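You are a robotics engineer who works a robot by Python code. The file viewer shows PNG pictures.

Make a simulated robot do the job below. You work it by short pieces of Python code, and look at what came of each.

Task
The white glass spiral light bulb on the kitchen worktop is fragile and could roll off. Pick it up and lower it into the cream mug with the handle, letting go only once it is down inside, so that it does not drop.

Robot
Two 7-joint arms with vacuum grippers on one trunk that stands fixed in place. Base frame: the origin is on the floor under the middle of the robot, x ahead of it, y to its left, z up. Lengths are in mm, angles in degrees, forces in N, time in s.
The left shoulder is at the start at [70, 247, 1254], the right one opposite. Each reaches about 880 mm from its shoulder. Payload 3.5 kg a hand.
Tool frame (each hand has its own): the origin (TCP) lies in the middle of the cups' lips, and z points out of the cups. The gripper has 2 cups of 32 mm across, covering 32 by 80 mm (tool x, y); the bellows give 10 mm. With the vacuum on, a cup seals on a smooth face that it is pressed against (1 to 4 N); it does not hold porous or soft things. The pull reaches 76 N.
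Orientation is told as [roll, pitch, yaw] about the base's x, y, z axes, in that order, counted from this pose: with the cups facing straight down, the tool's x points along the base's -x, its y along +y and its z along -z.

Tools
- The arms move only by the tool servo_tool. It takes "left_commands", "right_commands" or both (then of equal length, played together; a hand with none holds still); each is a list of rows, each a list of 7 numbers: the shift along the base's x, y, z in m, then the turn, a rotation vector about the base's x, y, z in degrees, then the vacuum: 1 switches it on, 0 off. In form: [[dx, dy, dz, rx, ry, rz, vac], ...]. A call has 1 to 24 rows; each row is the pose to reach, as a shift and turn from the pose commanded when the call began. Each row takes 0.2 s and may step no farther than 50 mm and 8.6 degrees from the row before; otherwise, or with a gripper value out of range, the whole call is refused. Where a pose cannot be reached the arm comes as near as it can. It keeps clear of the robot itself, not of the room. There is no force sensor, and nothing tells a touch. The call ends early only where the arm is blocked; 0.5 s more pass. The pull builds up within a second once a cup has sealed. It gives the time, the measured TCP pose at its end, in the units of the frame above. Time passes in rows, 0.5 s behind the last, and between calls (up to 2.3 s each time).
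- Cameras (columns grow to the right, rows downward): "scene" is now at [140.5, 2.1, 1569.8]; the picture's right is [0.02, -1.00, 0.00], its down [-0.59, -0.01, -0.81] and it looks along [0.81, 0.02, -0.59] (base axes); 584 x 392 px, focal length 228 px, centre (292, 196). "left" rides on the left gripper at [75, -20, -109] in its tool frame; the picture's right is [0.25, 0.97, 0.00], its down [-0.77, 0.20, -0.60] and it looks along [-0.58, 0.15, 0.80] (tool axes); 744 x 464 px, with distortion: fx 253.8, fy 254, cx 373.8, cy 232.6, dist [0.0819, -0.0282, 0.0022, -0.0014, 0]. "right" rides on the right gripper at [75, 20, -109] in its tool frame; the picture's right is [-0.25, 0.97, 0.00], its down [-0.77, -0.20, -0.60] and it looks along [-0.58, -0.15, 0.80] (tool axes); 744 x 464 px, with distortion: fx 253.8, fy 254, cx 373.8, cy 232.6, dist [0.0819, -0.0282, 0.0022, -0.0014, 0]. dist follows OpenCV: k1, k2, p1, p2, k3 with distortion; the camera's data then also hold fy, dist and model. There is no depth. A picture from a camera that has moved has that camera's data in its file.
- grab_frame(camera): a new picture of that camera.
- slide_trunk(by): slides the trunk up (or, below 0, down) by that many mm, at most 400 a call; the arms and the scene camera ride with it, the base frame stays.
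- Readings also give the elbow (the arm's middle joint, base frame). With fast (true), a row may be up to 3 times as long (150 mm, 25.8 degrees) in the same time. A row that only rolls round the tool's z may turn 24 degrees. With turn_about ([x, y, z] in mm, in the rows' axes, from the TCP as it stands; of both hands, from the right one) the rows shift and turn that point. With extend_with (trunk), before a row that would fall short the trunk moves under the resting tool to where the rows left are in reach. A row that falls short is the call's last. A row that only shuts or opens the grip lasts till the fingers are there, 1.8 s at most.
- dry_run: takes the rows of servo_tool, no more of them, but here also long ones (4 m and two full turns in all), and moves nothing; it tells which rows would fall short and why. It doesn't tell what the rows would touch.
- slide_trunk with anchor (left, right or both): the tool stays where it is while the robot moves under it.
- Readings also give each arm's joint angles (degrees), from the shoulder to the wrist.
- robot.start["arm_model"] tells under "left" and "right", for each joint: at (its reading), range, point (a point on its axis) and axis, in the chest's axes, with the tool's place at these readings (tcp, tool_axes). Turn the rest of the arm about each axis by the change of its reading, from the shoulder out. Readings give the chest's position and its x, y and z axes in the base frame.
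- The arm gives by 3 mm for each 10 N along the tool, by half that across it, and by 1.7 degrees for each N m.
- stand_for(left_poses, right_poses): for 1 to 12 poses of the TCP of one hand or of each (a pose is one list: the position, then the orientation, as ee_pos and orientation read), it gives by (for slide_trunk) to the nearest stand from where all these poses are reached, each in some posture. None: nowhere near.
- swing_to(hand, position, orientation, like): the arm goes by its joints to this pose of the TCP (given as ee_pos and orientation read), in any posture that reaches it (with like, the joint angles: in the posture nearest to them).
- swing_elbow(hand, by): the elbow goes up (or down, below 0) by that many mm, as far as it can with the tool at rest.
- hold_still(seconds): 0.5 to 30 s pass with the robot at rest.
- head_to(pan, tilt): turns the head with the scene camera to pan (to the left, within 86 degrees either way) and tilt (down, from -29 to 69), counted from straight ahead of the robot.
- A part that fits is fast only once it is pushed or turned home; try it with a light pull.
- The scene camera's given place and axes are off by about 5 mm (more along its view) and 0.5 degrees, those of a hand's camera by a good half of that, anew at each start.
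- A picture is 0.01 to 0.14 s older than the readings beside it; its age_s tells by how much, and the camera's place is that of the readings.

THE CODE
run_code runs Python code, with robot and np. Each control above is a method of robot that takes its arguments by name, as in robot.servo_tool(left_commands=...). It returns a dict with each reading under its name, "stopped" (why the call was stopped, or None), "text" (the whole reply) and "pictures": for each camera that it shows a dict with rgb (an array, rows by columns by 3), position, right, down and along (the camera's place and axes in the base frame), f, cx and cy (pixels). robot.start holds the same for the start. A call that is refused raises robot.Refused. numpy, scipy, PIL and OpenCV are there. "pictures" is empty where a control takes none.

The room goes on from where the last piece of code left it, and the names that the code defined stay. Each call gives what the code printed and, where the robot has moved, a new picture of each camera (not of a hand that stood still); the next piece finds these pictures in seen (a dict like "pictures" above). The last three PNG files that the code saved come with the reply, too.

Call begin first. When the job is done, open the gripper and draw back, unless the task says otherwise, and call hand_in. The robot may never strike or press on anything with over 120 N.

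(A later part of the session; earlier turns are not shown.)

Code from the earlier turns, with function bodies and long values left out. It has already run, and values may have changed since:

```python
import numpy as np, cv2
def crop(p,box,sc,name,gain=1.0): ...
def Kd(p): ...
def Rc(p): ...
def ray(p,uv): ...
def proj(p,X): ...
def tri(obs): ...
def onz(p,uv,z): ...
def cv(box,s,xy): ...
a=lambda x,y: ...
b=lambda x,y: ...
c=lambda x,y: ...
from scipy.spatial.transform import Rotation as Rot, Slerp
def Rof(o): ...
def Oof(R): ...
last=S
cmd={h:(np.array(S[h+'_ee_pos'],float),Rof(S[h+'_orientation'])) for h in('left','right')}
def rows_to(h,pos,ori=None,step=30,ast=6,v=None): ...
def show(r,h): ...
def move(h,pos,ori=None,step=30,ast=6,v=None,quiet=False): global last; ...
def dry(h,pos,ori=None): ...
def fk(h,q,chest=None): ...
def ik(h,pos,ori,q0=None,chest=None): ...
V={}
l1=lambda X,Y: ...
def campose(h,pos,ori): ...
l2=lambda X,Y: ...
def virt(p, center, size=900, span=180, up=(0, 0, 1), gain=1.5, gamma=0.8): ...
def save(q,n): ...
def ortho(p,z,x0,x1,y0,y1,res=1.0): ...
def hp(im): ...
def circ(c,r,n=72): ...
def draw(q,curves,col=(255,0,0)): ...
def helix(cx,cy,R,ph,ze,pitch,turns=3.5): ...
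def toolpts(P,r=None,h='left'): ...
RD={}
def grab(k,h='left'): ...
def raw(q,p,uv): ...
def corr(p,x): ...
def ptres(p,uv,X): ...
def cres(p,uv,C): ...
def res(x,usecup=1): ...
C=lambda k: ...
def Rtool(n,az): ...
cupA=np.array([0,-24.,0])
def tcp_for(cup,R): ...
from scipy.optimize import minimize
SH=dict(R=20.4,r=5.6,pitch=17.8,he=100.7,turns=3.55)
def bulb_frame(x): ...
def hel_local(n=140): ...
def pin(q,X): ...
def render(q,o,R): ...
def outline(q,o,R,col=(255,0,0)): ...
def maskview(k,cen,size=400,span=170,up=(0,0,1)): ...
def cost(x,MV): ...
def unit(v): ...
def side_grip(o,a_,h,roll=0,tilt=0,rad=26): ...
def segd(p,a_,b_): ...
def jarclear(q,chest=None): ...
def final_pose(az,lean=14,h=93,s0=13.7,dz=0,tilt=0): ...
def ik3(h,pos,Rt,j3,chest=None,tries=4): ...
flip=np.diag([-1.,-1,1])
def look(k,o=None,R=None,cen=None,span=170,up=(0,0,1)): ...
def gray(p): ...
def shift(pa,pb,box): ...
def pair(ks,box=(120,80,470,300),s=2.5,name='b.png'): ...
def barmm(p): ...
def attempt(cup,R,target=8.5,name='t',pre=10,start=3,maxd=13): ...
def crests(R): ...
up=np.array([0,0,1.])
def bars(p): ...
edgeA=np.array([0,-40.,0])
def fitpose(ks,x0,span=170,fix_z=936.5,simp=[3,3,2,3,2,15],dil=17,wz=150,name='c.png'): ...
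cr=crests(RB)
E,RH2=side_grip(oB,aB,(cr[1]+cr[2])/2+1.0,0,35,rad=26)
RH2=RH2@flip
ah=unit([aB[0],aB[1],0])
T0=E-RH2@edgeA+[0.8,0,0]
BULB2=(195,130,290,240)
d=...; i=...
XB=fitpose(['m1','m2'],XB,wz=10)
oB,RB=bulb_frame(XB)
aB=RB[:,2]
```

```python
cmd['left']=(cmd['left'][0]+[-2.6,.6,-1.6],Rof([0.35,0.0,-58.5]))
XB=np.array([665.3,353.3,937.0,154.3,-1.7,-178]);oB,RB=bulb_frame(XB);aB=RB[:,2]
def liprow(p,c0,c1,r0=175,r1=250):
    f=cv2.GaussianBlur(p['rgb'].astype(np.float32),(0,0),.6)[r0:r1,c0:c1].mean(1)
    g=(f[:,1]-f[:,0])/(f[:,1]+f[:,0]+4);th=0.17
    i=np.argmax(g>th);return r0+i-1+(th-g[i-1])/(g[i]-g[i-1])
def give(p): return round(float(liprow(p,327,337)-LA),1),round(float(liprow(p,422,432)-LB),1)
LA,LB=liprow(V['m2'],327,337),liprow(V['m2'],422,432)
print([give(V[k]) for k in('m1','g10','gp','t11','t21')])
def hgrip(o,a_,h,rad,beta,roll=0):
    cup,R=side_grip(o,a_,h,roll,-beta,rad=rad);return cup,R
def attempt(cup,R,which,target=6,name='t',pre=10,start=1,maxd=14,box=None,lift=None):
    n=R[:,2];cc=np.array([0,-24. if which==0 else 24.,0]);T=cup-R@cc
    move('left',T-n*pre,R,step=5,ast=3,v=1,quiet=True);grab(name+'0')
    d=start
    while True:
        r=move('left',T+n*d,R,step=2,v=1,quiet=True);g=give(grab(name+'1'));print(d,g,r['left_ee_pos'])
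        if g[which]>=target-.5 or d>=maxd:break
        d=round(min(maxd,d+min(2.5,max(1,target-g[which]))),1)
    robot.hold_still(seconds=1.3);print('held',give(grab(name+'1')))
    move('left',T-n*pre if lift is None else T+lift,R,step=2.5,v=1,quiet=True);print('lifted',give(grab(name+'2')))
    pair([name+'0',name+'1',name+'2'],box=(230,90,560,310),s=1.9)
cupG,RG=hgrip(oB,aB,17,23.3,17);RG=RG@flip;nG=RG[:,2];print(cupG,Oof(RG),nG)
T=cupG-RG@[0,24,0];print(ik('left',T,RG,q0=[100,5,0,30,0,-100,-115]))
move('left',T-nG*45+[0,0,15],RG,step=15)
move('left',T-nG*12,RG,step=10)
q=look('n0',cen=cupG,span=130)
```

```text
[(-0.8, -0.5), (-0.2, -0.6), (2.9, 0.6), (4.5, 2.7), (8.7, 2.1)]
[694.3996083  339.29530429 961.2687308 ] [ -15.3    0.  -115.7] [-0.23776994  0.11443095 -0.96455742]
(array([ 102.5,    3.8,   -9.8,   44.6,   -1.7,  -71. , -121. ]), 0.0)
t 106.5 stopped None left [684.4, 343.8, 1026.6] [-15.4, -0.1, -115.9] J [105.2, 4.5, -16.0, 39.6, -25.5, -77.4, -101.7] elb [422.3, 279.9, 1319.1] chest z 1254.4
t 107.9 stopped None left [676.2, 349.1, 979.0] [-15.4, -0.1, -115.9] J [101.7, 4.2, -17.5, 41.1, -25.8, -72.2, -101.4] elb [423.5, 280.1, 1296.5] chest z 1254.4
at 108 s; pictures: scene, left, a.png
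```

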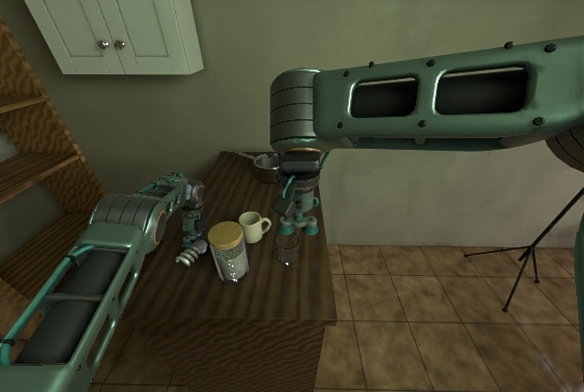

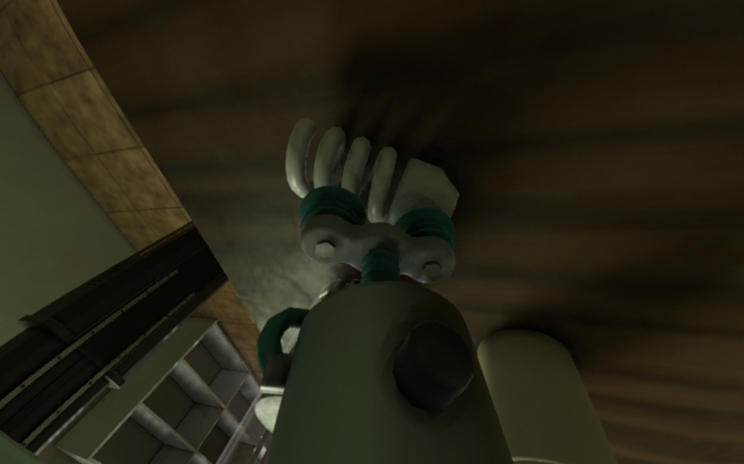

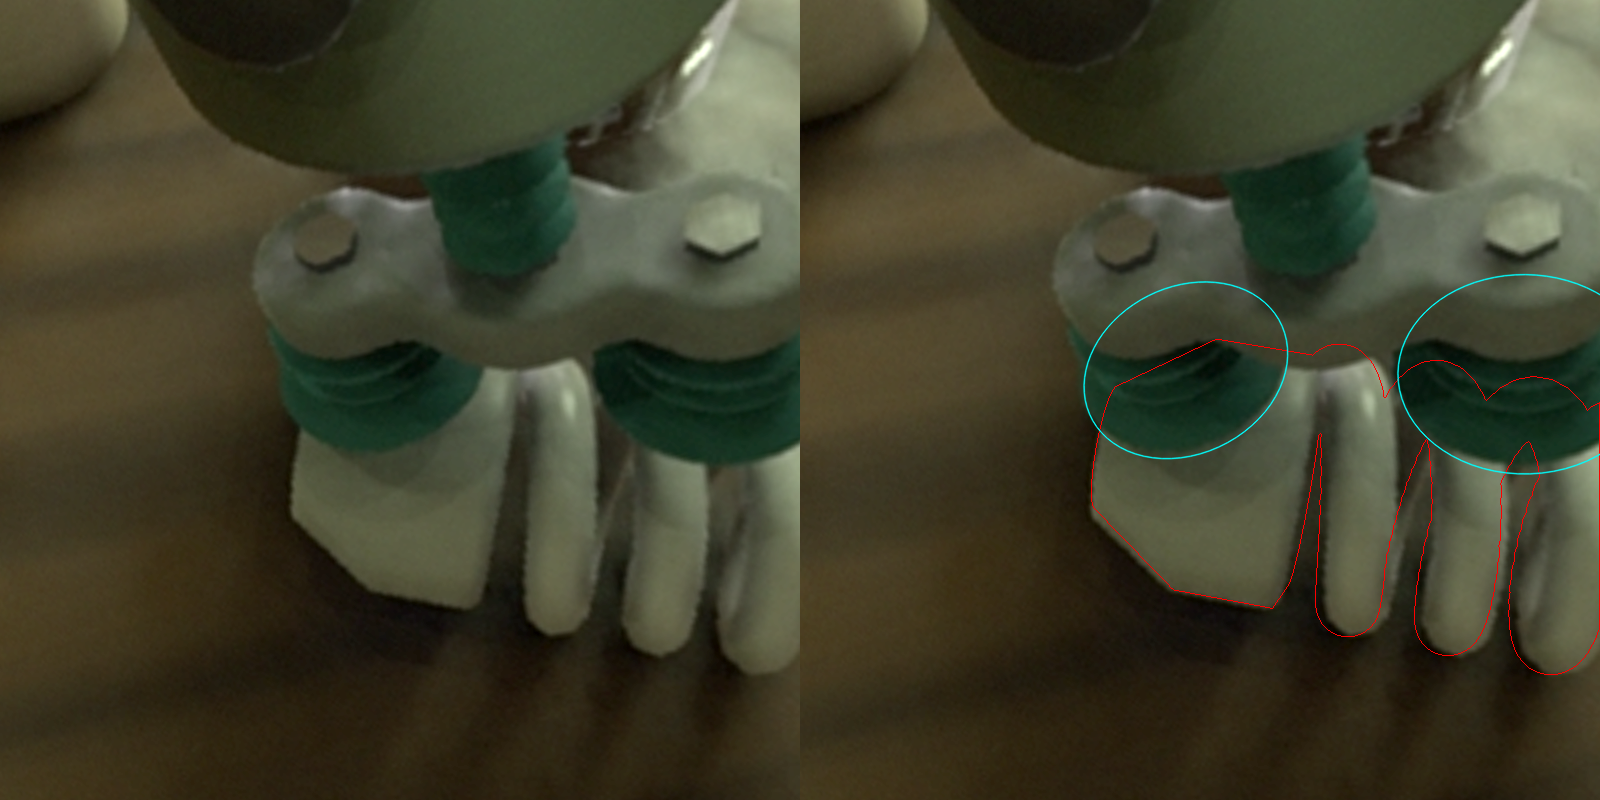

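```python
LA,LB=liprow(V['n0'],327,337),liprow(V['n0'],422,432)
attempt(cupG,RG,1,target=7,name='u1',start=0,maxd=14)
```

```text
0 (-0.2, 0.1) [673.0, 350.0, 967.2]
2.5 (-0.1, 0.1) [672.6, 349.3, 966.0]
5.0 (-0.2, 0.1) [673.2, 348.4, 964.2]
7.5 (-0.1, 0.4) [671.6, 350.1, 960.1]
10.0 (-0.1, 0.3) [671.5, 350.3, 959.8]
12.5 (0.0, 0.6) [671.3, 350.3, 959.2]
14 (0.7, 1.1) [671.1, 350.4, 958.8]
held (1.7, 2.2)
lifted (2.2, 2.4)
at 118 s; pictures: scene, left, b.png
```

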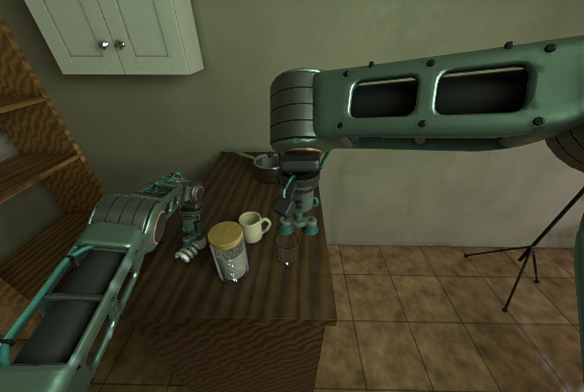

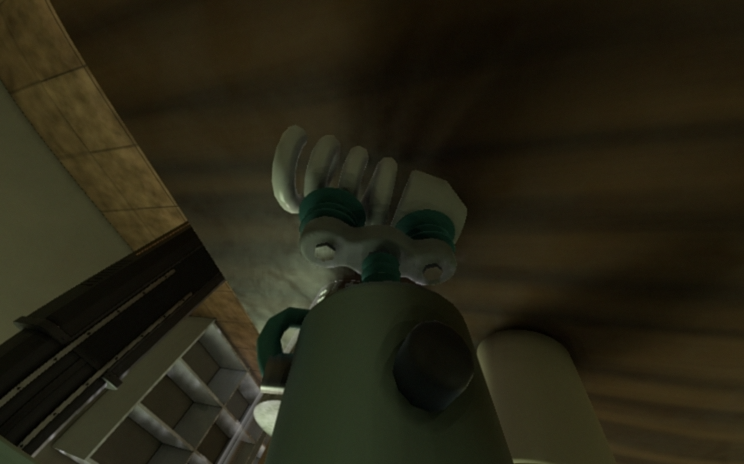

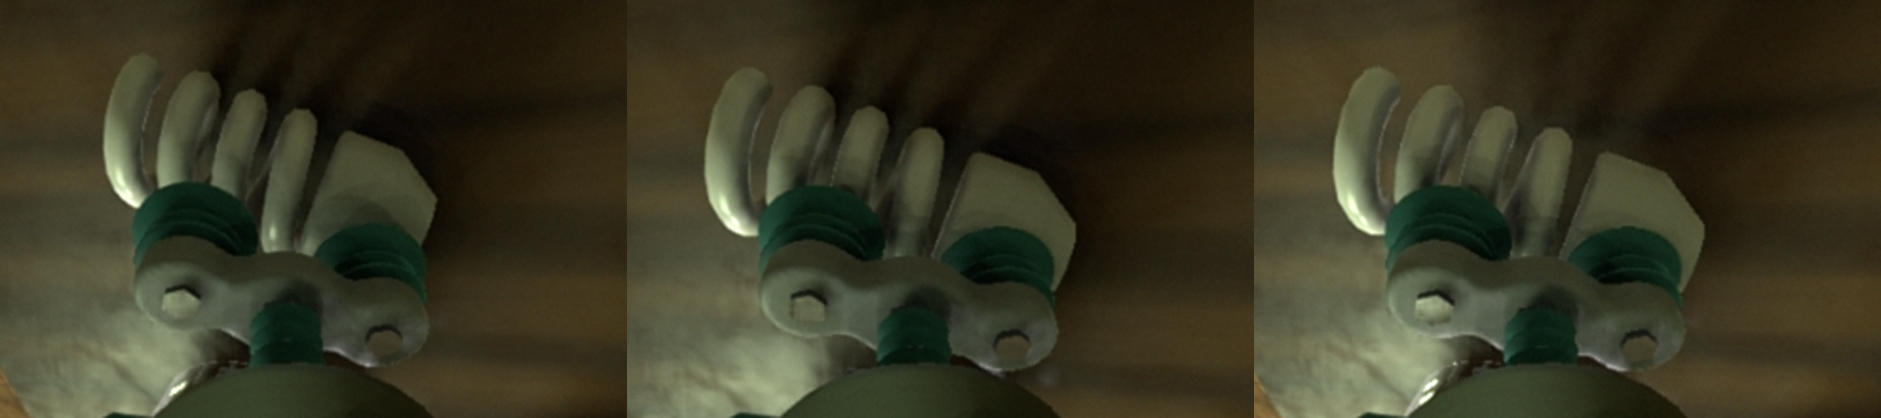

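```python
# how well a 16 mm ring fits the housing, for each tilt beta and ring position
ph=np.array([0,17,35,37]);pr=np.array([11.5,23.3,23.3,19])
def inside(P): return (P[...,2]>=0)&(P[...,2]<=37)&(np.hypot(P[...,0],P[...,1])<=np.interp(P[...,2],ph,pr))
ps=np.linspace(0,2*np.pi,24,endpoint=False);ds=np.arange(0,32,.05)
for be in(0,8,17,22,26,30,35,45,55,65,75,90):
    n=np.array([np.cos(np.radians(be)),0,-np.sin(np.radians(be))]);t=np.array([np.sin(np.radians(be)),0,np.cos(np.radians(be))]);out=[]
    for off in np.arange(-8,8.1,2):
        ring=np.array([0,0,24.])+off*t+32*n+15.5*(np.outer(np.cos(ps),t)+np.outer(np.sin(ps),[0,1,0]))
        ins=inside(ring[:,None]-ds[None,:,None]*n);dep=np.where(ins.any(1),ds[ins.argmax(1)],40)
        out.append(round(float(dep.max()-dep.min()),1))
    print(be,out)
grab('held1');RD['held1']=last;show(last,'left')
XH=fitpose(['held1'],XB+np.r_[-nG*17,0,0,0],fix_z=None)
```

```text
0 [13.1, 11.2, 9.0, 29.0, 28.5, 27.0, 28.5, 29.6, 30.9]
8 [17.2, 9.1, 7.4, 5.8, 3.2, 27.0, 28.1, 29.1, 30.1]
17 [16.9, 9.7, 5.8, 4.1, 2.5, 3.2, 28.6, 29.2, 29.9]
22 [16.1, 10.4, 5.1, 3.5, 3.1, 4.0, 29.1, 29.5, 30.0]
26 [15.7, 10.6, 5.5, 3.5, 3.8, 4.9, 6.2, 29.9, 30.2]
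30 [15.3, 10.6, 6.1, 3.1, 4.2, 5.8, 7.2, 30.4, 30.5]
35 [14.8, 10.7, 6.4, 3.2, 3.8, 6.6, 8.6, 10.0, 31.1]
45 [11.8, 9.4, 7.0, 3.5, 3.3, 7.1, 9.5, 13.1, 15.4]
55 [29.9, 6.9, 4.8, 3.2, 4.4, 6.3, 9.9, 14.2, 17.4]
65 [30.4, 9.8, 2.8, 2.8, 4.2, 5.9, 9.9, 14.1, 19.2]
75 [20.9, 13.7, 6.5, 1.8, 4.1, 6.9, 9.1, 13.8, 21.8]
90 [32.0, 14.5, 11.5, 5.8, 0.0, 5.8, 11.5, 14.5, 32.0]
t 117.9 stopped None left [674.5, 348.3, 975.9] [-14.7, -0.4, -115.6] J [101.6, 4.4, -17.5, 41.5, -26.3, -71.4, -101.1] elb [424.3, 284.2, 1298.2] chest z 1254.7
pose [668.2, 351.5, 956.3, 156.9, -2.5, -166.4] 1195
at 118 s; pictures: c.png
```

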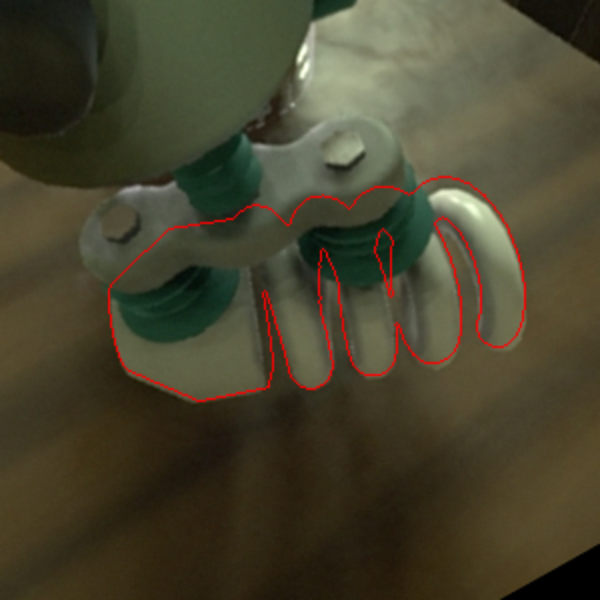

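```python
def sph_grip(o,a_,beta,off=0,roll=0):
    side=unit(np.cross([0,0,1],a_));u=np.cross(a_,side);u=np.cos(np.radians(roll))*u+np.sin(np.radians(roll))*side
    be=np.radians(beta);n=np.cos(be)*u-np.sin(be)*a_;t=np.sin(be)*u+np.cos(be)*a_
    cup=o+24*a_+off*t+24.3*n;z=-n;y=-t
    return cup,np.c_[np.cross(y,z),y,z]
for cx,cy,az in((620,375,154),(600,375,154),(610,385,140),(620,395,130),(640,400,120)):
  for be in(20,28):
    o,R=bulb_frame([cx,cy,937,az,-1.7,-178]);cup,Rg=sph_grip(o,R[:,2],be,-1)
    out=[]
    for d in(8,-25):
        T=cup+Rg[:,2]*d-Rg@cupA;q,e=ik('left',T,Rg,q0=[101,4,-10,41,-15,-85,-105]);out+=[q,e,jarclear(q)[0]]
    print(cx,cy,az,be,*out)
```

```text
620 375 154 20 [  97.3    3.9  -15.2   38.6  -16.3  -73.8 -108.8] 0.0 [228. 113. 113. 110. 185.] [  99.     4.   -14.3   36.3  -16.3  -78.  -108.6] 0.0 [237. 132. 130. 111. 186.]
620 375 154 28 [ 8.290e+01  4.500e+00 -1.290e+01  1.030e+01 -1.000e-01 -9.520e+01
 -1.215e+02] 0.2 [175.  70.  83. 111. 187.] [  85.5    3.9  -13.1   10.3   -0.   -97.3 -121.5] 5.9 [180.  88.  98. 109. 186.]
600 375 154 20 [ 102.     2.1  -17.2   49.7  -16.7  -67.5 -109.3] 0.0 [251. 115. 107. 102. 177.] [ 104.1    2.1  -16.7   48.   -17.2  -71.3 -108.7] 0.0 [262. 135. 124. 102. 177.]
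600 375 154 28 [  94.7    2.7  -16.6   35.7  -15.5  -81.5 -108.5] 0.0 [214.  97.  98. 102. 177.] [  94.9    3.   -15.1   30.3  -14.5  -87.1 -109. ] 0.0 [215. 111. 113. 102. 178.]
610 385 140 20 [ 102.4   -1.4  -22.7   52.1  -20.9  -63.  -118.6] 0.0 [250. 109.  96.  92. 171.] [ 104.9   -1.6  -22.2   51.2  -21.9  -66.5 -117.7] 0.0 [264. 130. 112.  92. 169.]
610 385 140 28 [  96.5   -1.5  -23.9   41.2  -21.   -74.5 -116.1] 0.0 [219.  91.  86.  92. 169.] [  97.9   -1.3  -22.5   38.   -21.4  -79.2 -115.4] 0.0 [226. 109. 103.  91. 168.]
620 395 130 20 [ 102.5   -3.5  -26.6   53.7  -23.5  -59.3 -126.1] 0.0 [250. 108.  91.  88. 170.] [ 105.3   -3.9  -26.2   53.3  -24.7  -62.5 -125.1] 0.0 [266. 130. 106.  88. 167.]
620 395 130 28 [  97.4   -4.5  -29.1   44.9  -23.8  -68.8 -122.9] 0.0 [222.  88.  79.  84. 165.] [  99.5   -4.6  -28.1   43.   -25.   -72.7 -121.7] 0.0 [233. 109.  95.  84. 163.]
640 400 120 20 [ 101.3   -4.8  -29.8   51.8  -26.1  -57.3 -132.6] 0.0 [244. 106.  89.  86. 169.] [ 104.3   -5.4  -29.5   52.   -27.4  -60.1 -131.7] 0.0 [261. 129. 103.  87. 166.]
640 400 120 28 [  96.7   -6.5  -33.2   44.6  -26.1  -65.  -129.5] 0.0 [219.  85.  74.  79. 163.] [  99.2   -6.9  -32.4   43.7  -27.6  -68.4 -128.1] 0.0 [232. 107.  90.  79. 160.]
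at 118 s; pictures: none, as the robot has not moved
```

```python
Tp=cupG-RG@[0,24,0];Dl=np.array([-68.,22,0])
print('cmd now',cmd['left'][0],'cmd z at first touch',(Tp+nG*7.3)[2])
P1=Tp+nG*7.3+Dl
move('left',P1+up*17,RG,step=6)
move('left',P1+up*3,RG,step=2.5);grab('s0')
HB=(275,120,400,190)
for dz in(1,0,-1,-2,-3):
    r=move('left',P1+up*dz,RG,step=2,quiet=True);p=grab('s1');print(dz,round(cmd['left'][0][2],1),r['left_ee_pos'],r['left_orientation'],give(p),shift(V['s0'],p,HB))
pair(['u11','s0','s1'],box=(230,90,560,310),s=1.9)
```

```text
cmd now [675.91793511 348.18993292 977.24725818] cmd z at first touch 960.5604148400173
t 121.1 stopped None left [602.2, 373.2, 976.8] [-14.7, -0.4, -115.6] J [112.0, -1.6, -28.8, 70.2, -31.6, -53.2, -104.6] elb [410.7, 249.9, 1364.7] chest z 1254.7
t 122.8 stopped None left [603.9, 372.0, 963.0] [-14.7, -0.4, -115.6] J [110.4, -1.5, -28.6, 69.3, -31.2, -52.5, -104.4] elb [413.0, 252.7, 1353.1] chest z 1254.7
1 961.6 [603.3, 371.9, 961.5] [-14.7, -0.4, -115.6] (0.8, 1.4) (0.0, 0.0, 1.0)
0 960.6 [603.0, 372.8, 960.5] [-14.7, -0.4, -115.6] (0.9, 1.4) (0.0, 0.0, 1.0)
-1 959.6 [602.9, 370.9, 960.0] [-14.7, -0.4, -115.6] (0.9, 1.3) (0.0, -0.2, 1.0)
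-2 958.6 [603.4, 370.9, 959.6] [-14.7, -0.4, -115.5] (0.8, 1.3) (0.0, 0.0, 1.0)
-3 957.6 [603.2, 370.7, 959.6] [-14.7, -0.3, -115.6] (0.8, 1.4) (0.0, -0.2, 1.0)
at 126 s; pictures: scene, left, b.png
```

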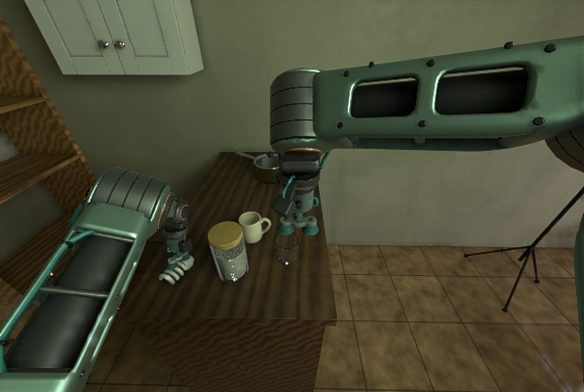

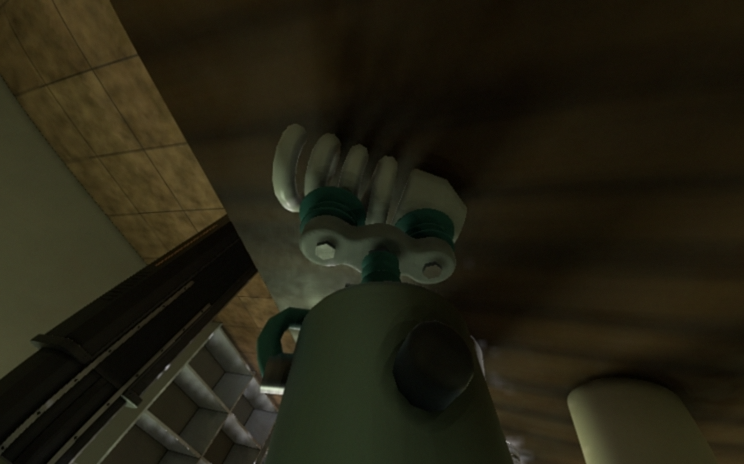

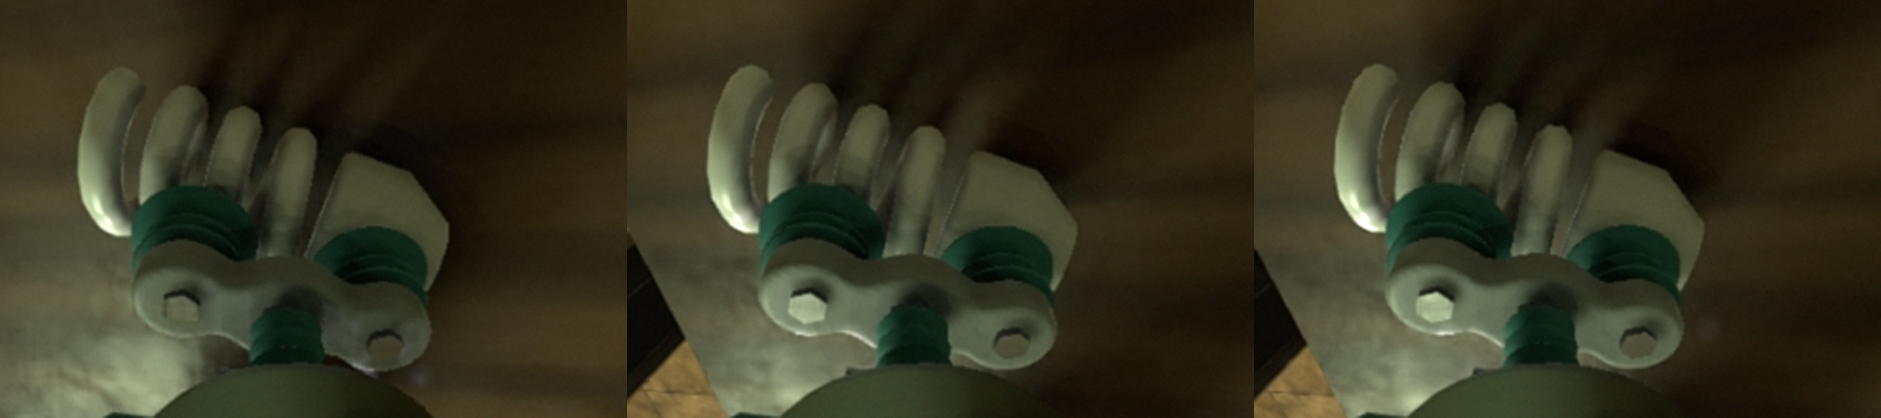

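```python
move('left',P1+up*-1.5,RG,step=2,quiet=True)
move('left',P1+up*-1.5,RG,v=0,quiet=True);robot.hold_still(seconds=1.0)
move('left',P1-nG*20,RG,step=2);grab('s2')
move('left',[645,400,1020],[0,-5,-50],step=15);grab('s3')
XB=fitpose(['s2','s3'],[597.3,375.3,937,154.3,-1.7,-178],wz=10,dil=10);oB,RB=bulb_frame(XB);aB=RB[:,2]
```

```text
t 131.0 stopped None left [609.1, 370.4, 979.0] [-15.0, 0.0, -115.5] J [111.8, -1.6, -28.5, 68.7, -31.6, -54.6, -103.8] elb [410.8, 250.0, 1362.5] chest z 1254.7
t 133.8 stopped None left [642.9, 401.6, 1019.4] [0.5, -5.1, -50.0] J [122.2, 13.3, -12.1, 74.3, -11.1, -44.1, -59.7] elb [378.7, 336.1, 1411.8] chest z 1254.4
pose [595.9, 376.2, 938.6, 155.1, -2.9, -169.9] 2375
at 134 s; pictures: scene, left, c.png
```

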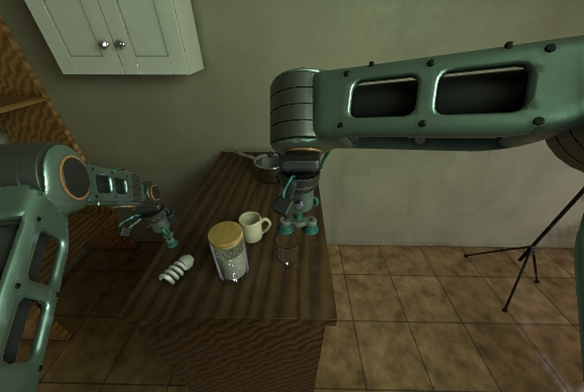

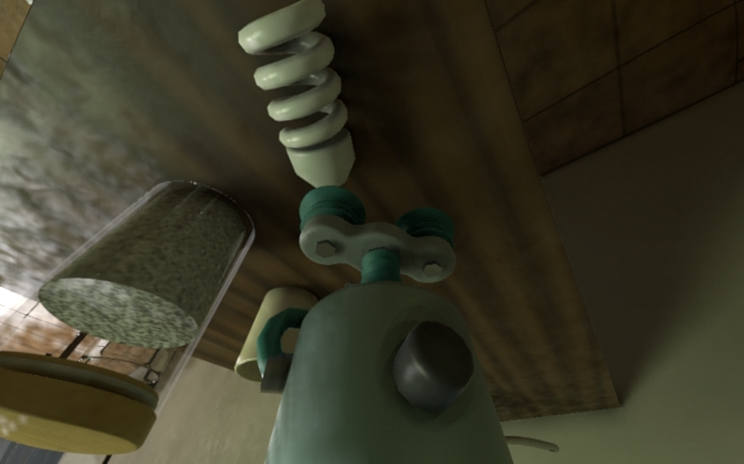

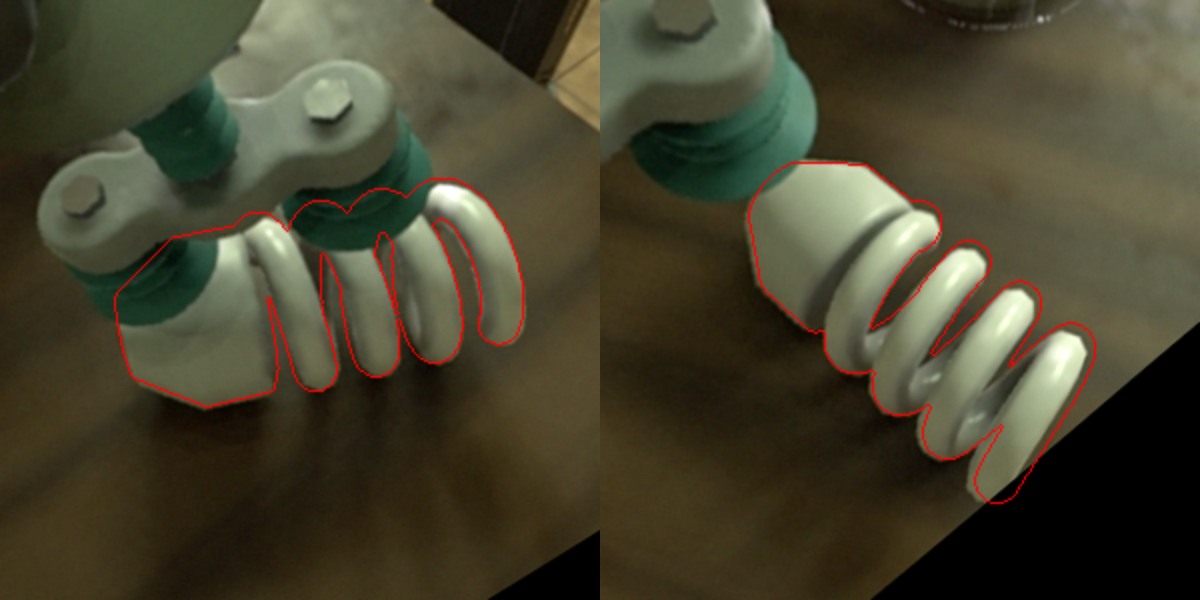

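```python
XB=np.array([596.8,375.9,937.0,154.4,-1.7,-176]);oB,RB=bulb_frame(XB);aB=RB[:,2]
cupG,RG=sph_grip(oB,aB,27,-1);nG=RG[:,2];T=cupG-RG@cupA;print(cupG,T,Oof(RG))
move('left',[640,365,1030],[-5,0,-100],step=15)
r=move('left',T-nG*20+up*25,RG,step=10,ast=5);print(jarclear(r['left_joint angles']))
r=move('left',T-nG*10,RG,step=6);print(jarclear(r['left_joint angles']))
q=look('v0',cen=cupG,span=130)
```

```text
[630.41800338 359.79295159 959.31317044] [649.98594857 350.41756314 949.05658172] [ -25.3    0.  -115.6]
t 136.0 stopped None left [639.2, 365.1, 1029.2] [-4.8, 0.1, -100.3] J [119.0, 2.9, -22.0, 69.6, -26.5, -52.5, -93.6] elb [395.6, 280.8, 1400.9] chest z 1254.4
t 138.3 stopped None left [656.9, 348.0, 993.2] [-25.0, -0.1, -115.4] J [100.0, 3.4, -17.3, 37.0, -25.2, -83.9, -100.3] elb [426.1, 278.7, 1283.2] chest z 1254.4
(array([242., 141., 133., 102., 177.]), array([ 714.,  403., 1099.]))
t 140.2 stopped None left [654.6, 349.7, 957.9] [-25.0, 0.0, -115.4] J [96.1, 3.7, -17.5, 35.0, -24.6, -81.8, -100.5] elb [428.9, 280.6, 1261.1] chest z 1254.4
(array([222., 116., 114., 103., 178.]), array([ 711.,  405., 1065.]))
at 140 s; pictures: scene, left, a.png
```

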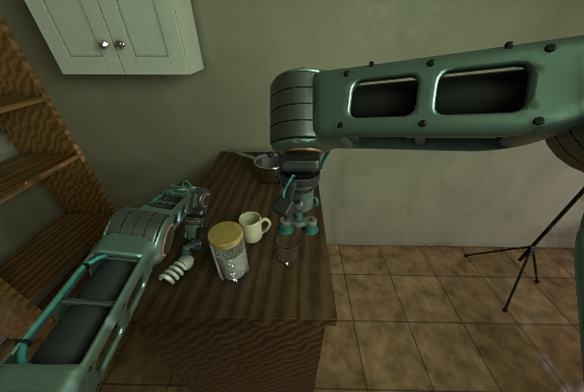

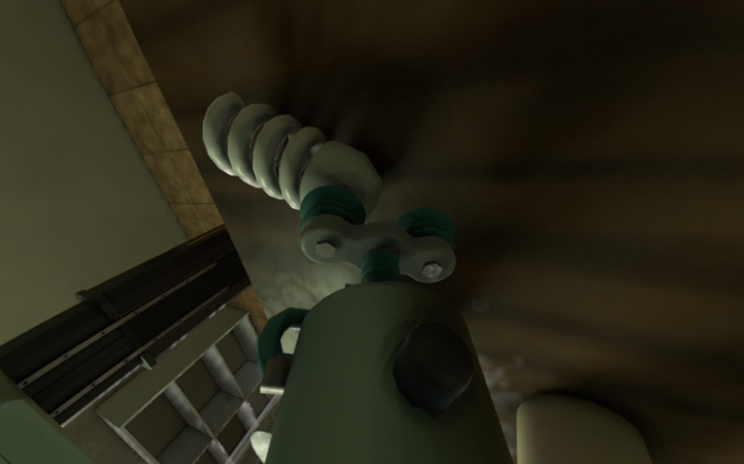

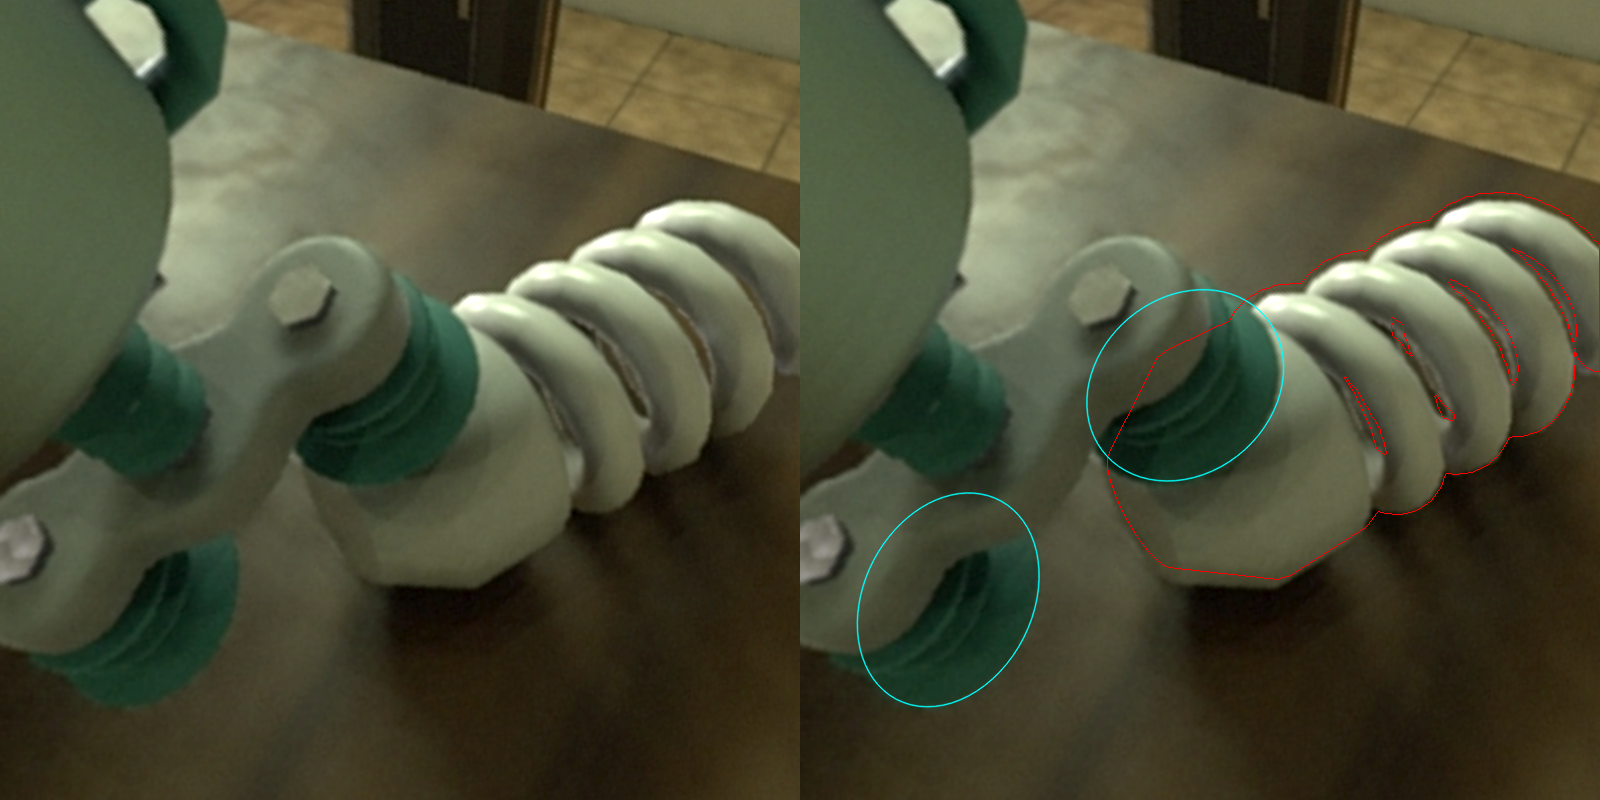

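```python
LA,LB=liprow(V['v0'],327,337),liprow(V['v0'],422,432)
for d in(3,5.5,7,8.5,10):
    r=move('left',T+nG*d,RG,step=2,v=1,quiet=True);p=grab('v1')
    print(d,give(p),round(float((np.array(r['left_ee_pos'])-T)@nG),1),r['left_ee_pos'])
robot.hold_still(seconds=1.3);print('held',give(grab('v1')))
move('left',T+nG*7+up*12,RG,step=2);print('lifted',give(grab('v2')),shift(V['v1'],V['v2'],(205,95,300,185)))
pair(['v0','v1','v2'],box=(170,70,500,300),s=1.9)
```

```text
3 (0.1, 0.0) 3.4 [649.1, 350.7, 945.7]
5.5 (0.1, -0.2) 5.9 [647.6, 351.4, 943.7]
7 (0.1, -0.2) 6.8 [646.9, 351.9, 943.2]
8.5 (0.2, -0.0) 9.4 [647.3, 353.1, 940.4]
10 (0.2, -0.1) 9.2 [646.5, 351.5, 940.6]
held (0.6, 0.7)
t 148.2 stopped None left [646.7, 351.3, 952.9] [-25.6, -0.3, -115.5] J [96.7, 3.3, -18.5, 37.5, -25.6, -80.6, -100.0] elb [428.9, 277.5, 1263.9] chest z 1253.6
lifted (0.5, 0.8) (0.0, 0.0, 0.99)
at 148 s; pictures: scene, left, b.png
```

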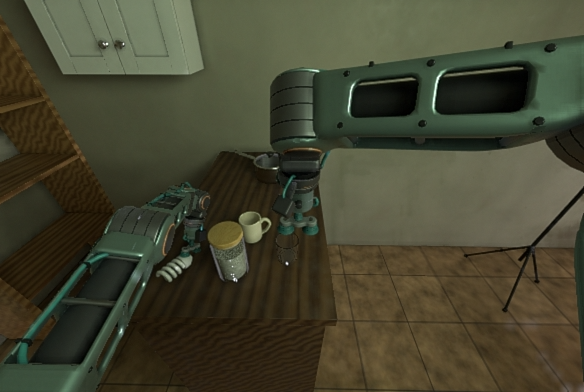

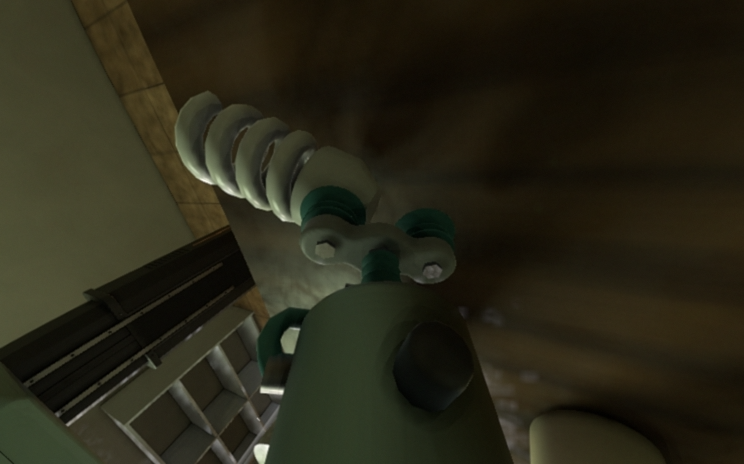

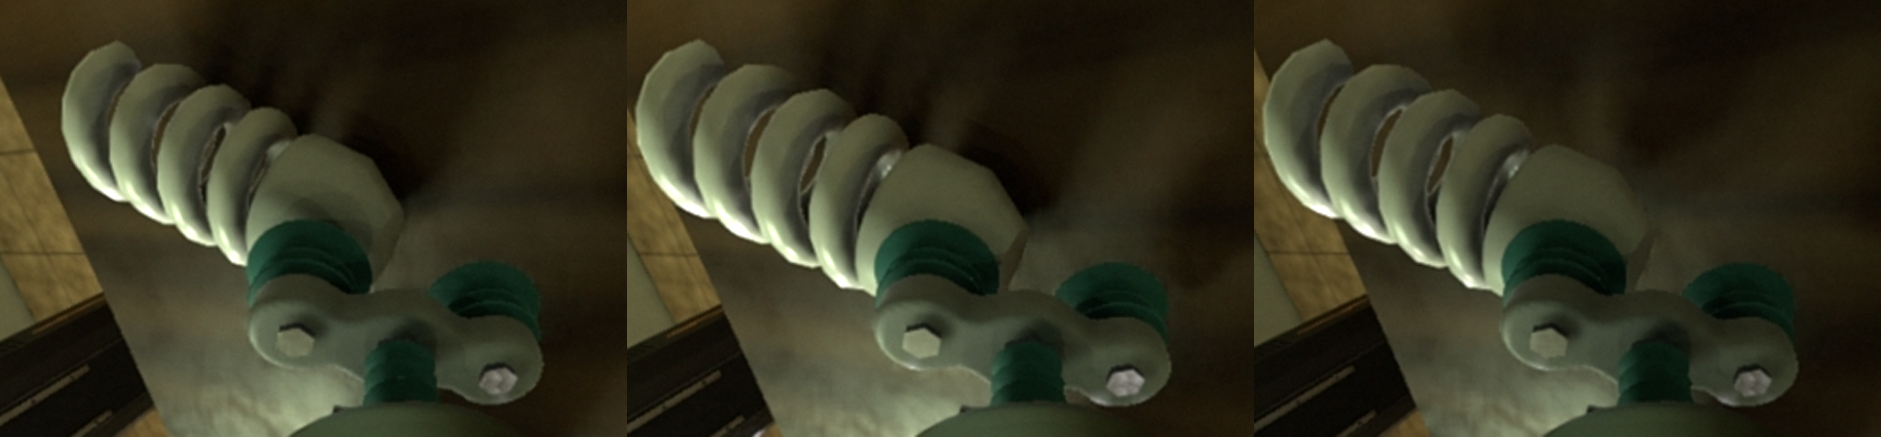

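```python
def toolpose(k):
    # tool pose that belongs to a picture (from the camera data, nominal mount)
    p=V[k];Rn=np.array([[0.25,0.97,0.0],[-0.77,0.20,-0.60],[-0.58,0.15,0.80]])
    return p
MT=[]
for k in('g35','gc','gl','k0','k1','n0','held1','v0','h45'):
    if k in RD:
        r=RD[k];Rt=Rof(r['left_orientation']);MT.append((Rt.T@(V[k]['position']-np.array(r['left_ee_pos'])),Rc(V[k])@Rt))
tc=np.mean([m[0] for m in MT],0);Rm=Rot.from_matrix(np.array([m[1] for m in MT])).mean().as_matrix();print(tc,np.std([m[0] for m in MT],0))
def toolpose(k):
    Rt=Rc(V[k]).T@Rm;U,_,Wt=np.linalg.svd(Rt);Rt=U@Wt;return V[k]['position']-Rt@tc,Rt
X1=fitpose(['v1'],XB,fix_z=937,wz=30,dil=8)
o1,R1=bulb_frame(X1);pt,Rt=toolpose('v1');print(pt,Oof(Rt))
oT,RT=Rt.T@(o1-pt),Rt.T@R1;print('foot in tool',oT.round(1),'axis',RT[:,2].round(3),'sphere centre',(oT+24*RT[:,2]).round(1))
MUG=np.array([767.4,162.2]);ZF=916.;ZR=1006.
def rin(z): return np.interp(z,[916,925,1006],[33.0,34.5,36.0])
HL=hel_local(200);HS=np.vstack([circ((0,0,h),r,36) for h,r in((0,11.5),(9,17.7),(17,23.3),(26,23.3),(35,23.3))])
GP=np.vstack([circ((0,y,z),16,48) for y in(-24,24) for z in np.arange(0,-31,-3)])
def wall_d(P):
    r=np.hypot(P[:,0]-MUG[0],P[:,1]-MUG[1]);dr=np.maximum(rin(P[:,2])-r,r-40);dz=P[:,2]-ZR
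    return np.where((dr>0)&(dz>0),np.hypot(dr,dz),np.maximum(dr,dz))
def clear(p,R):
    o,Rb=p+R@oT,R@RT;Hh=o+HL@Rb.T
    return min((wall_d(Hh)-SH['r']).min(),wall_d(o+HS@Rb.T).min()),wall_d(p+GP@R.T).min(),Hh[:,2].min()-SH['r']-ZF
def place_pose(az,la,lu,ds=0,du=0):
    s=np.array([np.cos(np.radians(az)),np.sin(np.radians(az)),0]);u=np.cross(s,up)
    a_=-unit(up-np.tan(np.radians(la))*s-np.tan(np.radians(lu))*u)
    aT=RT[:,2];zT=unit(np.array([0,0,1.])-aT*aT[2]);zW=unit(-s+a_*(a_@s))
    R=np.c_[a_,zW,np.cross(a_,zW)]@np.c_[aT,zT,np.cross(aT,zT)].T
    p=np.r_[MUG,960]+ds*s+du*u-R@(oT+60*aT);p[2]-=clear(p,R)[2]
    return p,R
for la,lu in((0,0),(5,5),(7,7),(9,4),(9,7),(11,0),(11,4)):
    best=max(((min(*clear(*place_pose(118,la,lu,ds,du))[:2]),ds,du) for ds in np.arange(-9,3,1.) for du in np.arange(-3,4,1.)))
    p,R=place_pose(118,la,lu,*best[1:]);print(la,lu,np.round(best,1),np.round(clear(p,R),1),p.round(1),Oof(R).round(1))
```

```text
[  74.13226652  -19.33486703 -108.65141366] [0.53841948 1.15900696 0.83225662]
pose [588.4, 378.6, 938.0, 155.6, -0.6, -176.4] 1113
[646.53966577 352.42538404 941.91537957] [-2.62361044e+01 -9.33406871e-02 -1.15576792e+02]
foot in tool [ -0.5 -10.9   9.1] axis [-0.02  -0.892  0.452] sphere centre [ -1.  -32.3  19.9]
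0 0 [ 3.5 -5.  -1. ] [ 3.6  3.5 -0. ] [ 767.6  160.3 1035.6] [  63.1    1.1 -152.6]
5 5 [ 4.5 -2.  -1. ] [5.3 4.5 0. ] [ 763.5  154.2 1033.1] [  58.1    6.1 -152.7]
7 7 [ 3.5  0.  -2. ] [ 3.5  3.7 -0. ] [ 760.6  152.1 1031.6] [  56.1    8.1 -152.7]
9 4 [ 3.8 -1.  -1. ] [ 3.8  7.9 -0. ] [ 766.6  151.2 1032.6] [  54.1    5.  -152.8]
9 7 [ 2.7 -1.  -1. ] [ 2.7  6.  -0. ] [ 763.2  149.4 1031.1] [  54.1    8.  -152.8]
11 0 [ 3.1 -1.  -1. ] [ 3.1 11.3  0. ] [ 772.3  151.3 1033.6] [  52.1    1.  -152.8]
11 4 [ 2.7 -1.  -1. ] [2.7 9.6 0. ] [ 767.8  148.9 1032. ] [  52.1    5.  -152.8]
at 148 s; pictures: c.png
```

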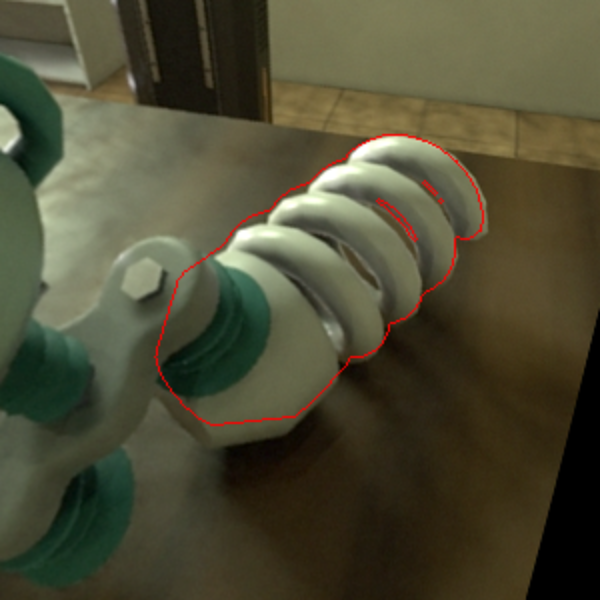

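```python
def edgefit(ks,x0,free=(0,1,2,3,4,5),prior=(3,3,1,3,1,8),span=160,wp=0.3,name='c.png',up_=(0,0,1)):
    x0=np.array(x0,float);Qs=[]
    for k in ks:
        q=maskview(k,x0[:3],size=500,span=span,up=up_);g=np.log(cv2.GaussianBlur(q['rgb'].astype(np.float32)[...,1:].mean(2),(0,0),2.0)+10)
        q['gx'],q['gy']=cv2.Sobel(g,cv2.CV_32F,1,0),cv2.Sobel(g,cv2.CV_32F,0,1);q['valid']=cv2.erode(q['valid'].astype(np.uint8),np.ones((5,5)))>0;Qs.append(q)
    def f(y):
        x=x0.copy();x[list(free)]=y;o,R=bulb_frame(x);s=0
        for q in Qs:
            m=cv2.GaussianBlur(render(q,o,R).astype(np.float32)/255,(0,0),1.5)
            mx,my=cv2.Sobel(m,cv2.CV_32F,1,0),cv2.Sobel(m,cv2.CV_32F,0,1)
            s-=(np.tanh(3*(mx*q['gx']+my*q['gy']))*q['valid']).sum()/100
        return s+wp*(((x-x0)/prior)**2).sum()
    y=x0[list(free)]
    for it in range(2):
        s_=minimize(f,y,method='Nelder-Mead',options=dict(initial_simplex=np.vstack([y,y+np.diag(np.array([1.5,1.5,1,1.5,1,6])[list(free)])]),maxfev=350,xatol=.05,fatol=.01));y=s_.x
    x=x0.copy();x[list(free)]=y;o,R=bulb_frame(x);print(x.round(1).tolist(),round(s_.fun,1))
    save(np.hstack([cv2.resize(outline(q,o,R),None,fx=1.6,fy=1.6) for q in Qs]),name);return x
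X0=edgefit(['v0','s3'],XB,name='a.png')
X1=edgefit(['v1'],X0,name='b.png')
X2=edgefit(['v2'],X1+[0,0,12,0,0,0],name='c.png')
for k,x in(('v1',X1),('v2',X2)):
    o1,R1=bulb_frame(x);pt,Rt=toolpose(k);oT,RT=Rt.T@(o1-pt),Rt.T@R1;print('foot in tool',oT.round(1),'axis',RT[:,2].round(3),'sphere centre',(oT+24*RT[:,2]).round(1),'u',RT[:,0].round(2))
```

```text
[597.1, 375.9, 935.6, 153.6, -0.5, -176.7] -120.6
[590.0, 378.6, 936.7, 153.6, 2.7, -177.4] -41.0
[592.8, 377.0, 947.5, 152.3, 4.8, -174.5] -44.2
foot in tool [-1.6 -7.7 12.2] axis [ 0.015 -0.916  0.4  ] sphere centre [ -1.2 -29.7  21.8] u [1.   0.03 0.03]
foot in tool [-3.  -6.2 14.5] axis [ 0.038 -0.934  0.355] sphere centre [ -2.1 -28.6  23. ] u [1.   0.07 0.07]
at 148 s; pictures: a.png, b.png, c.png
```

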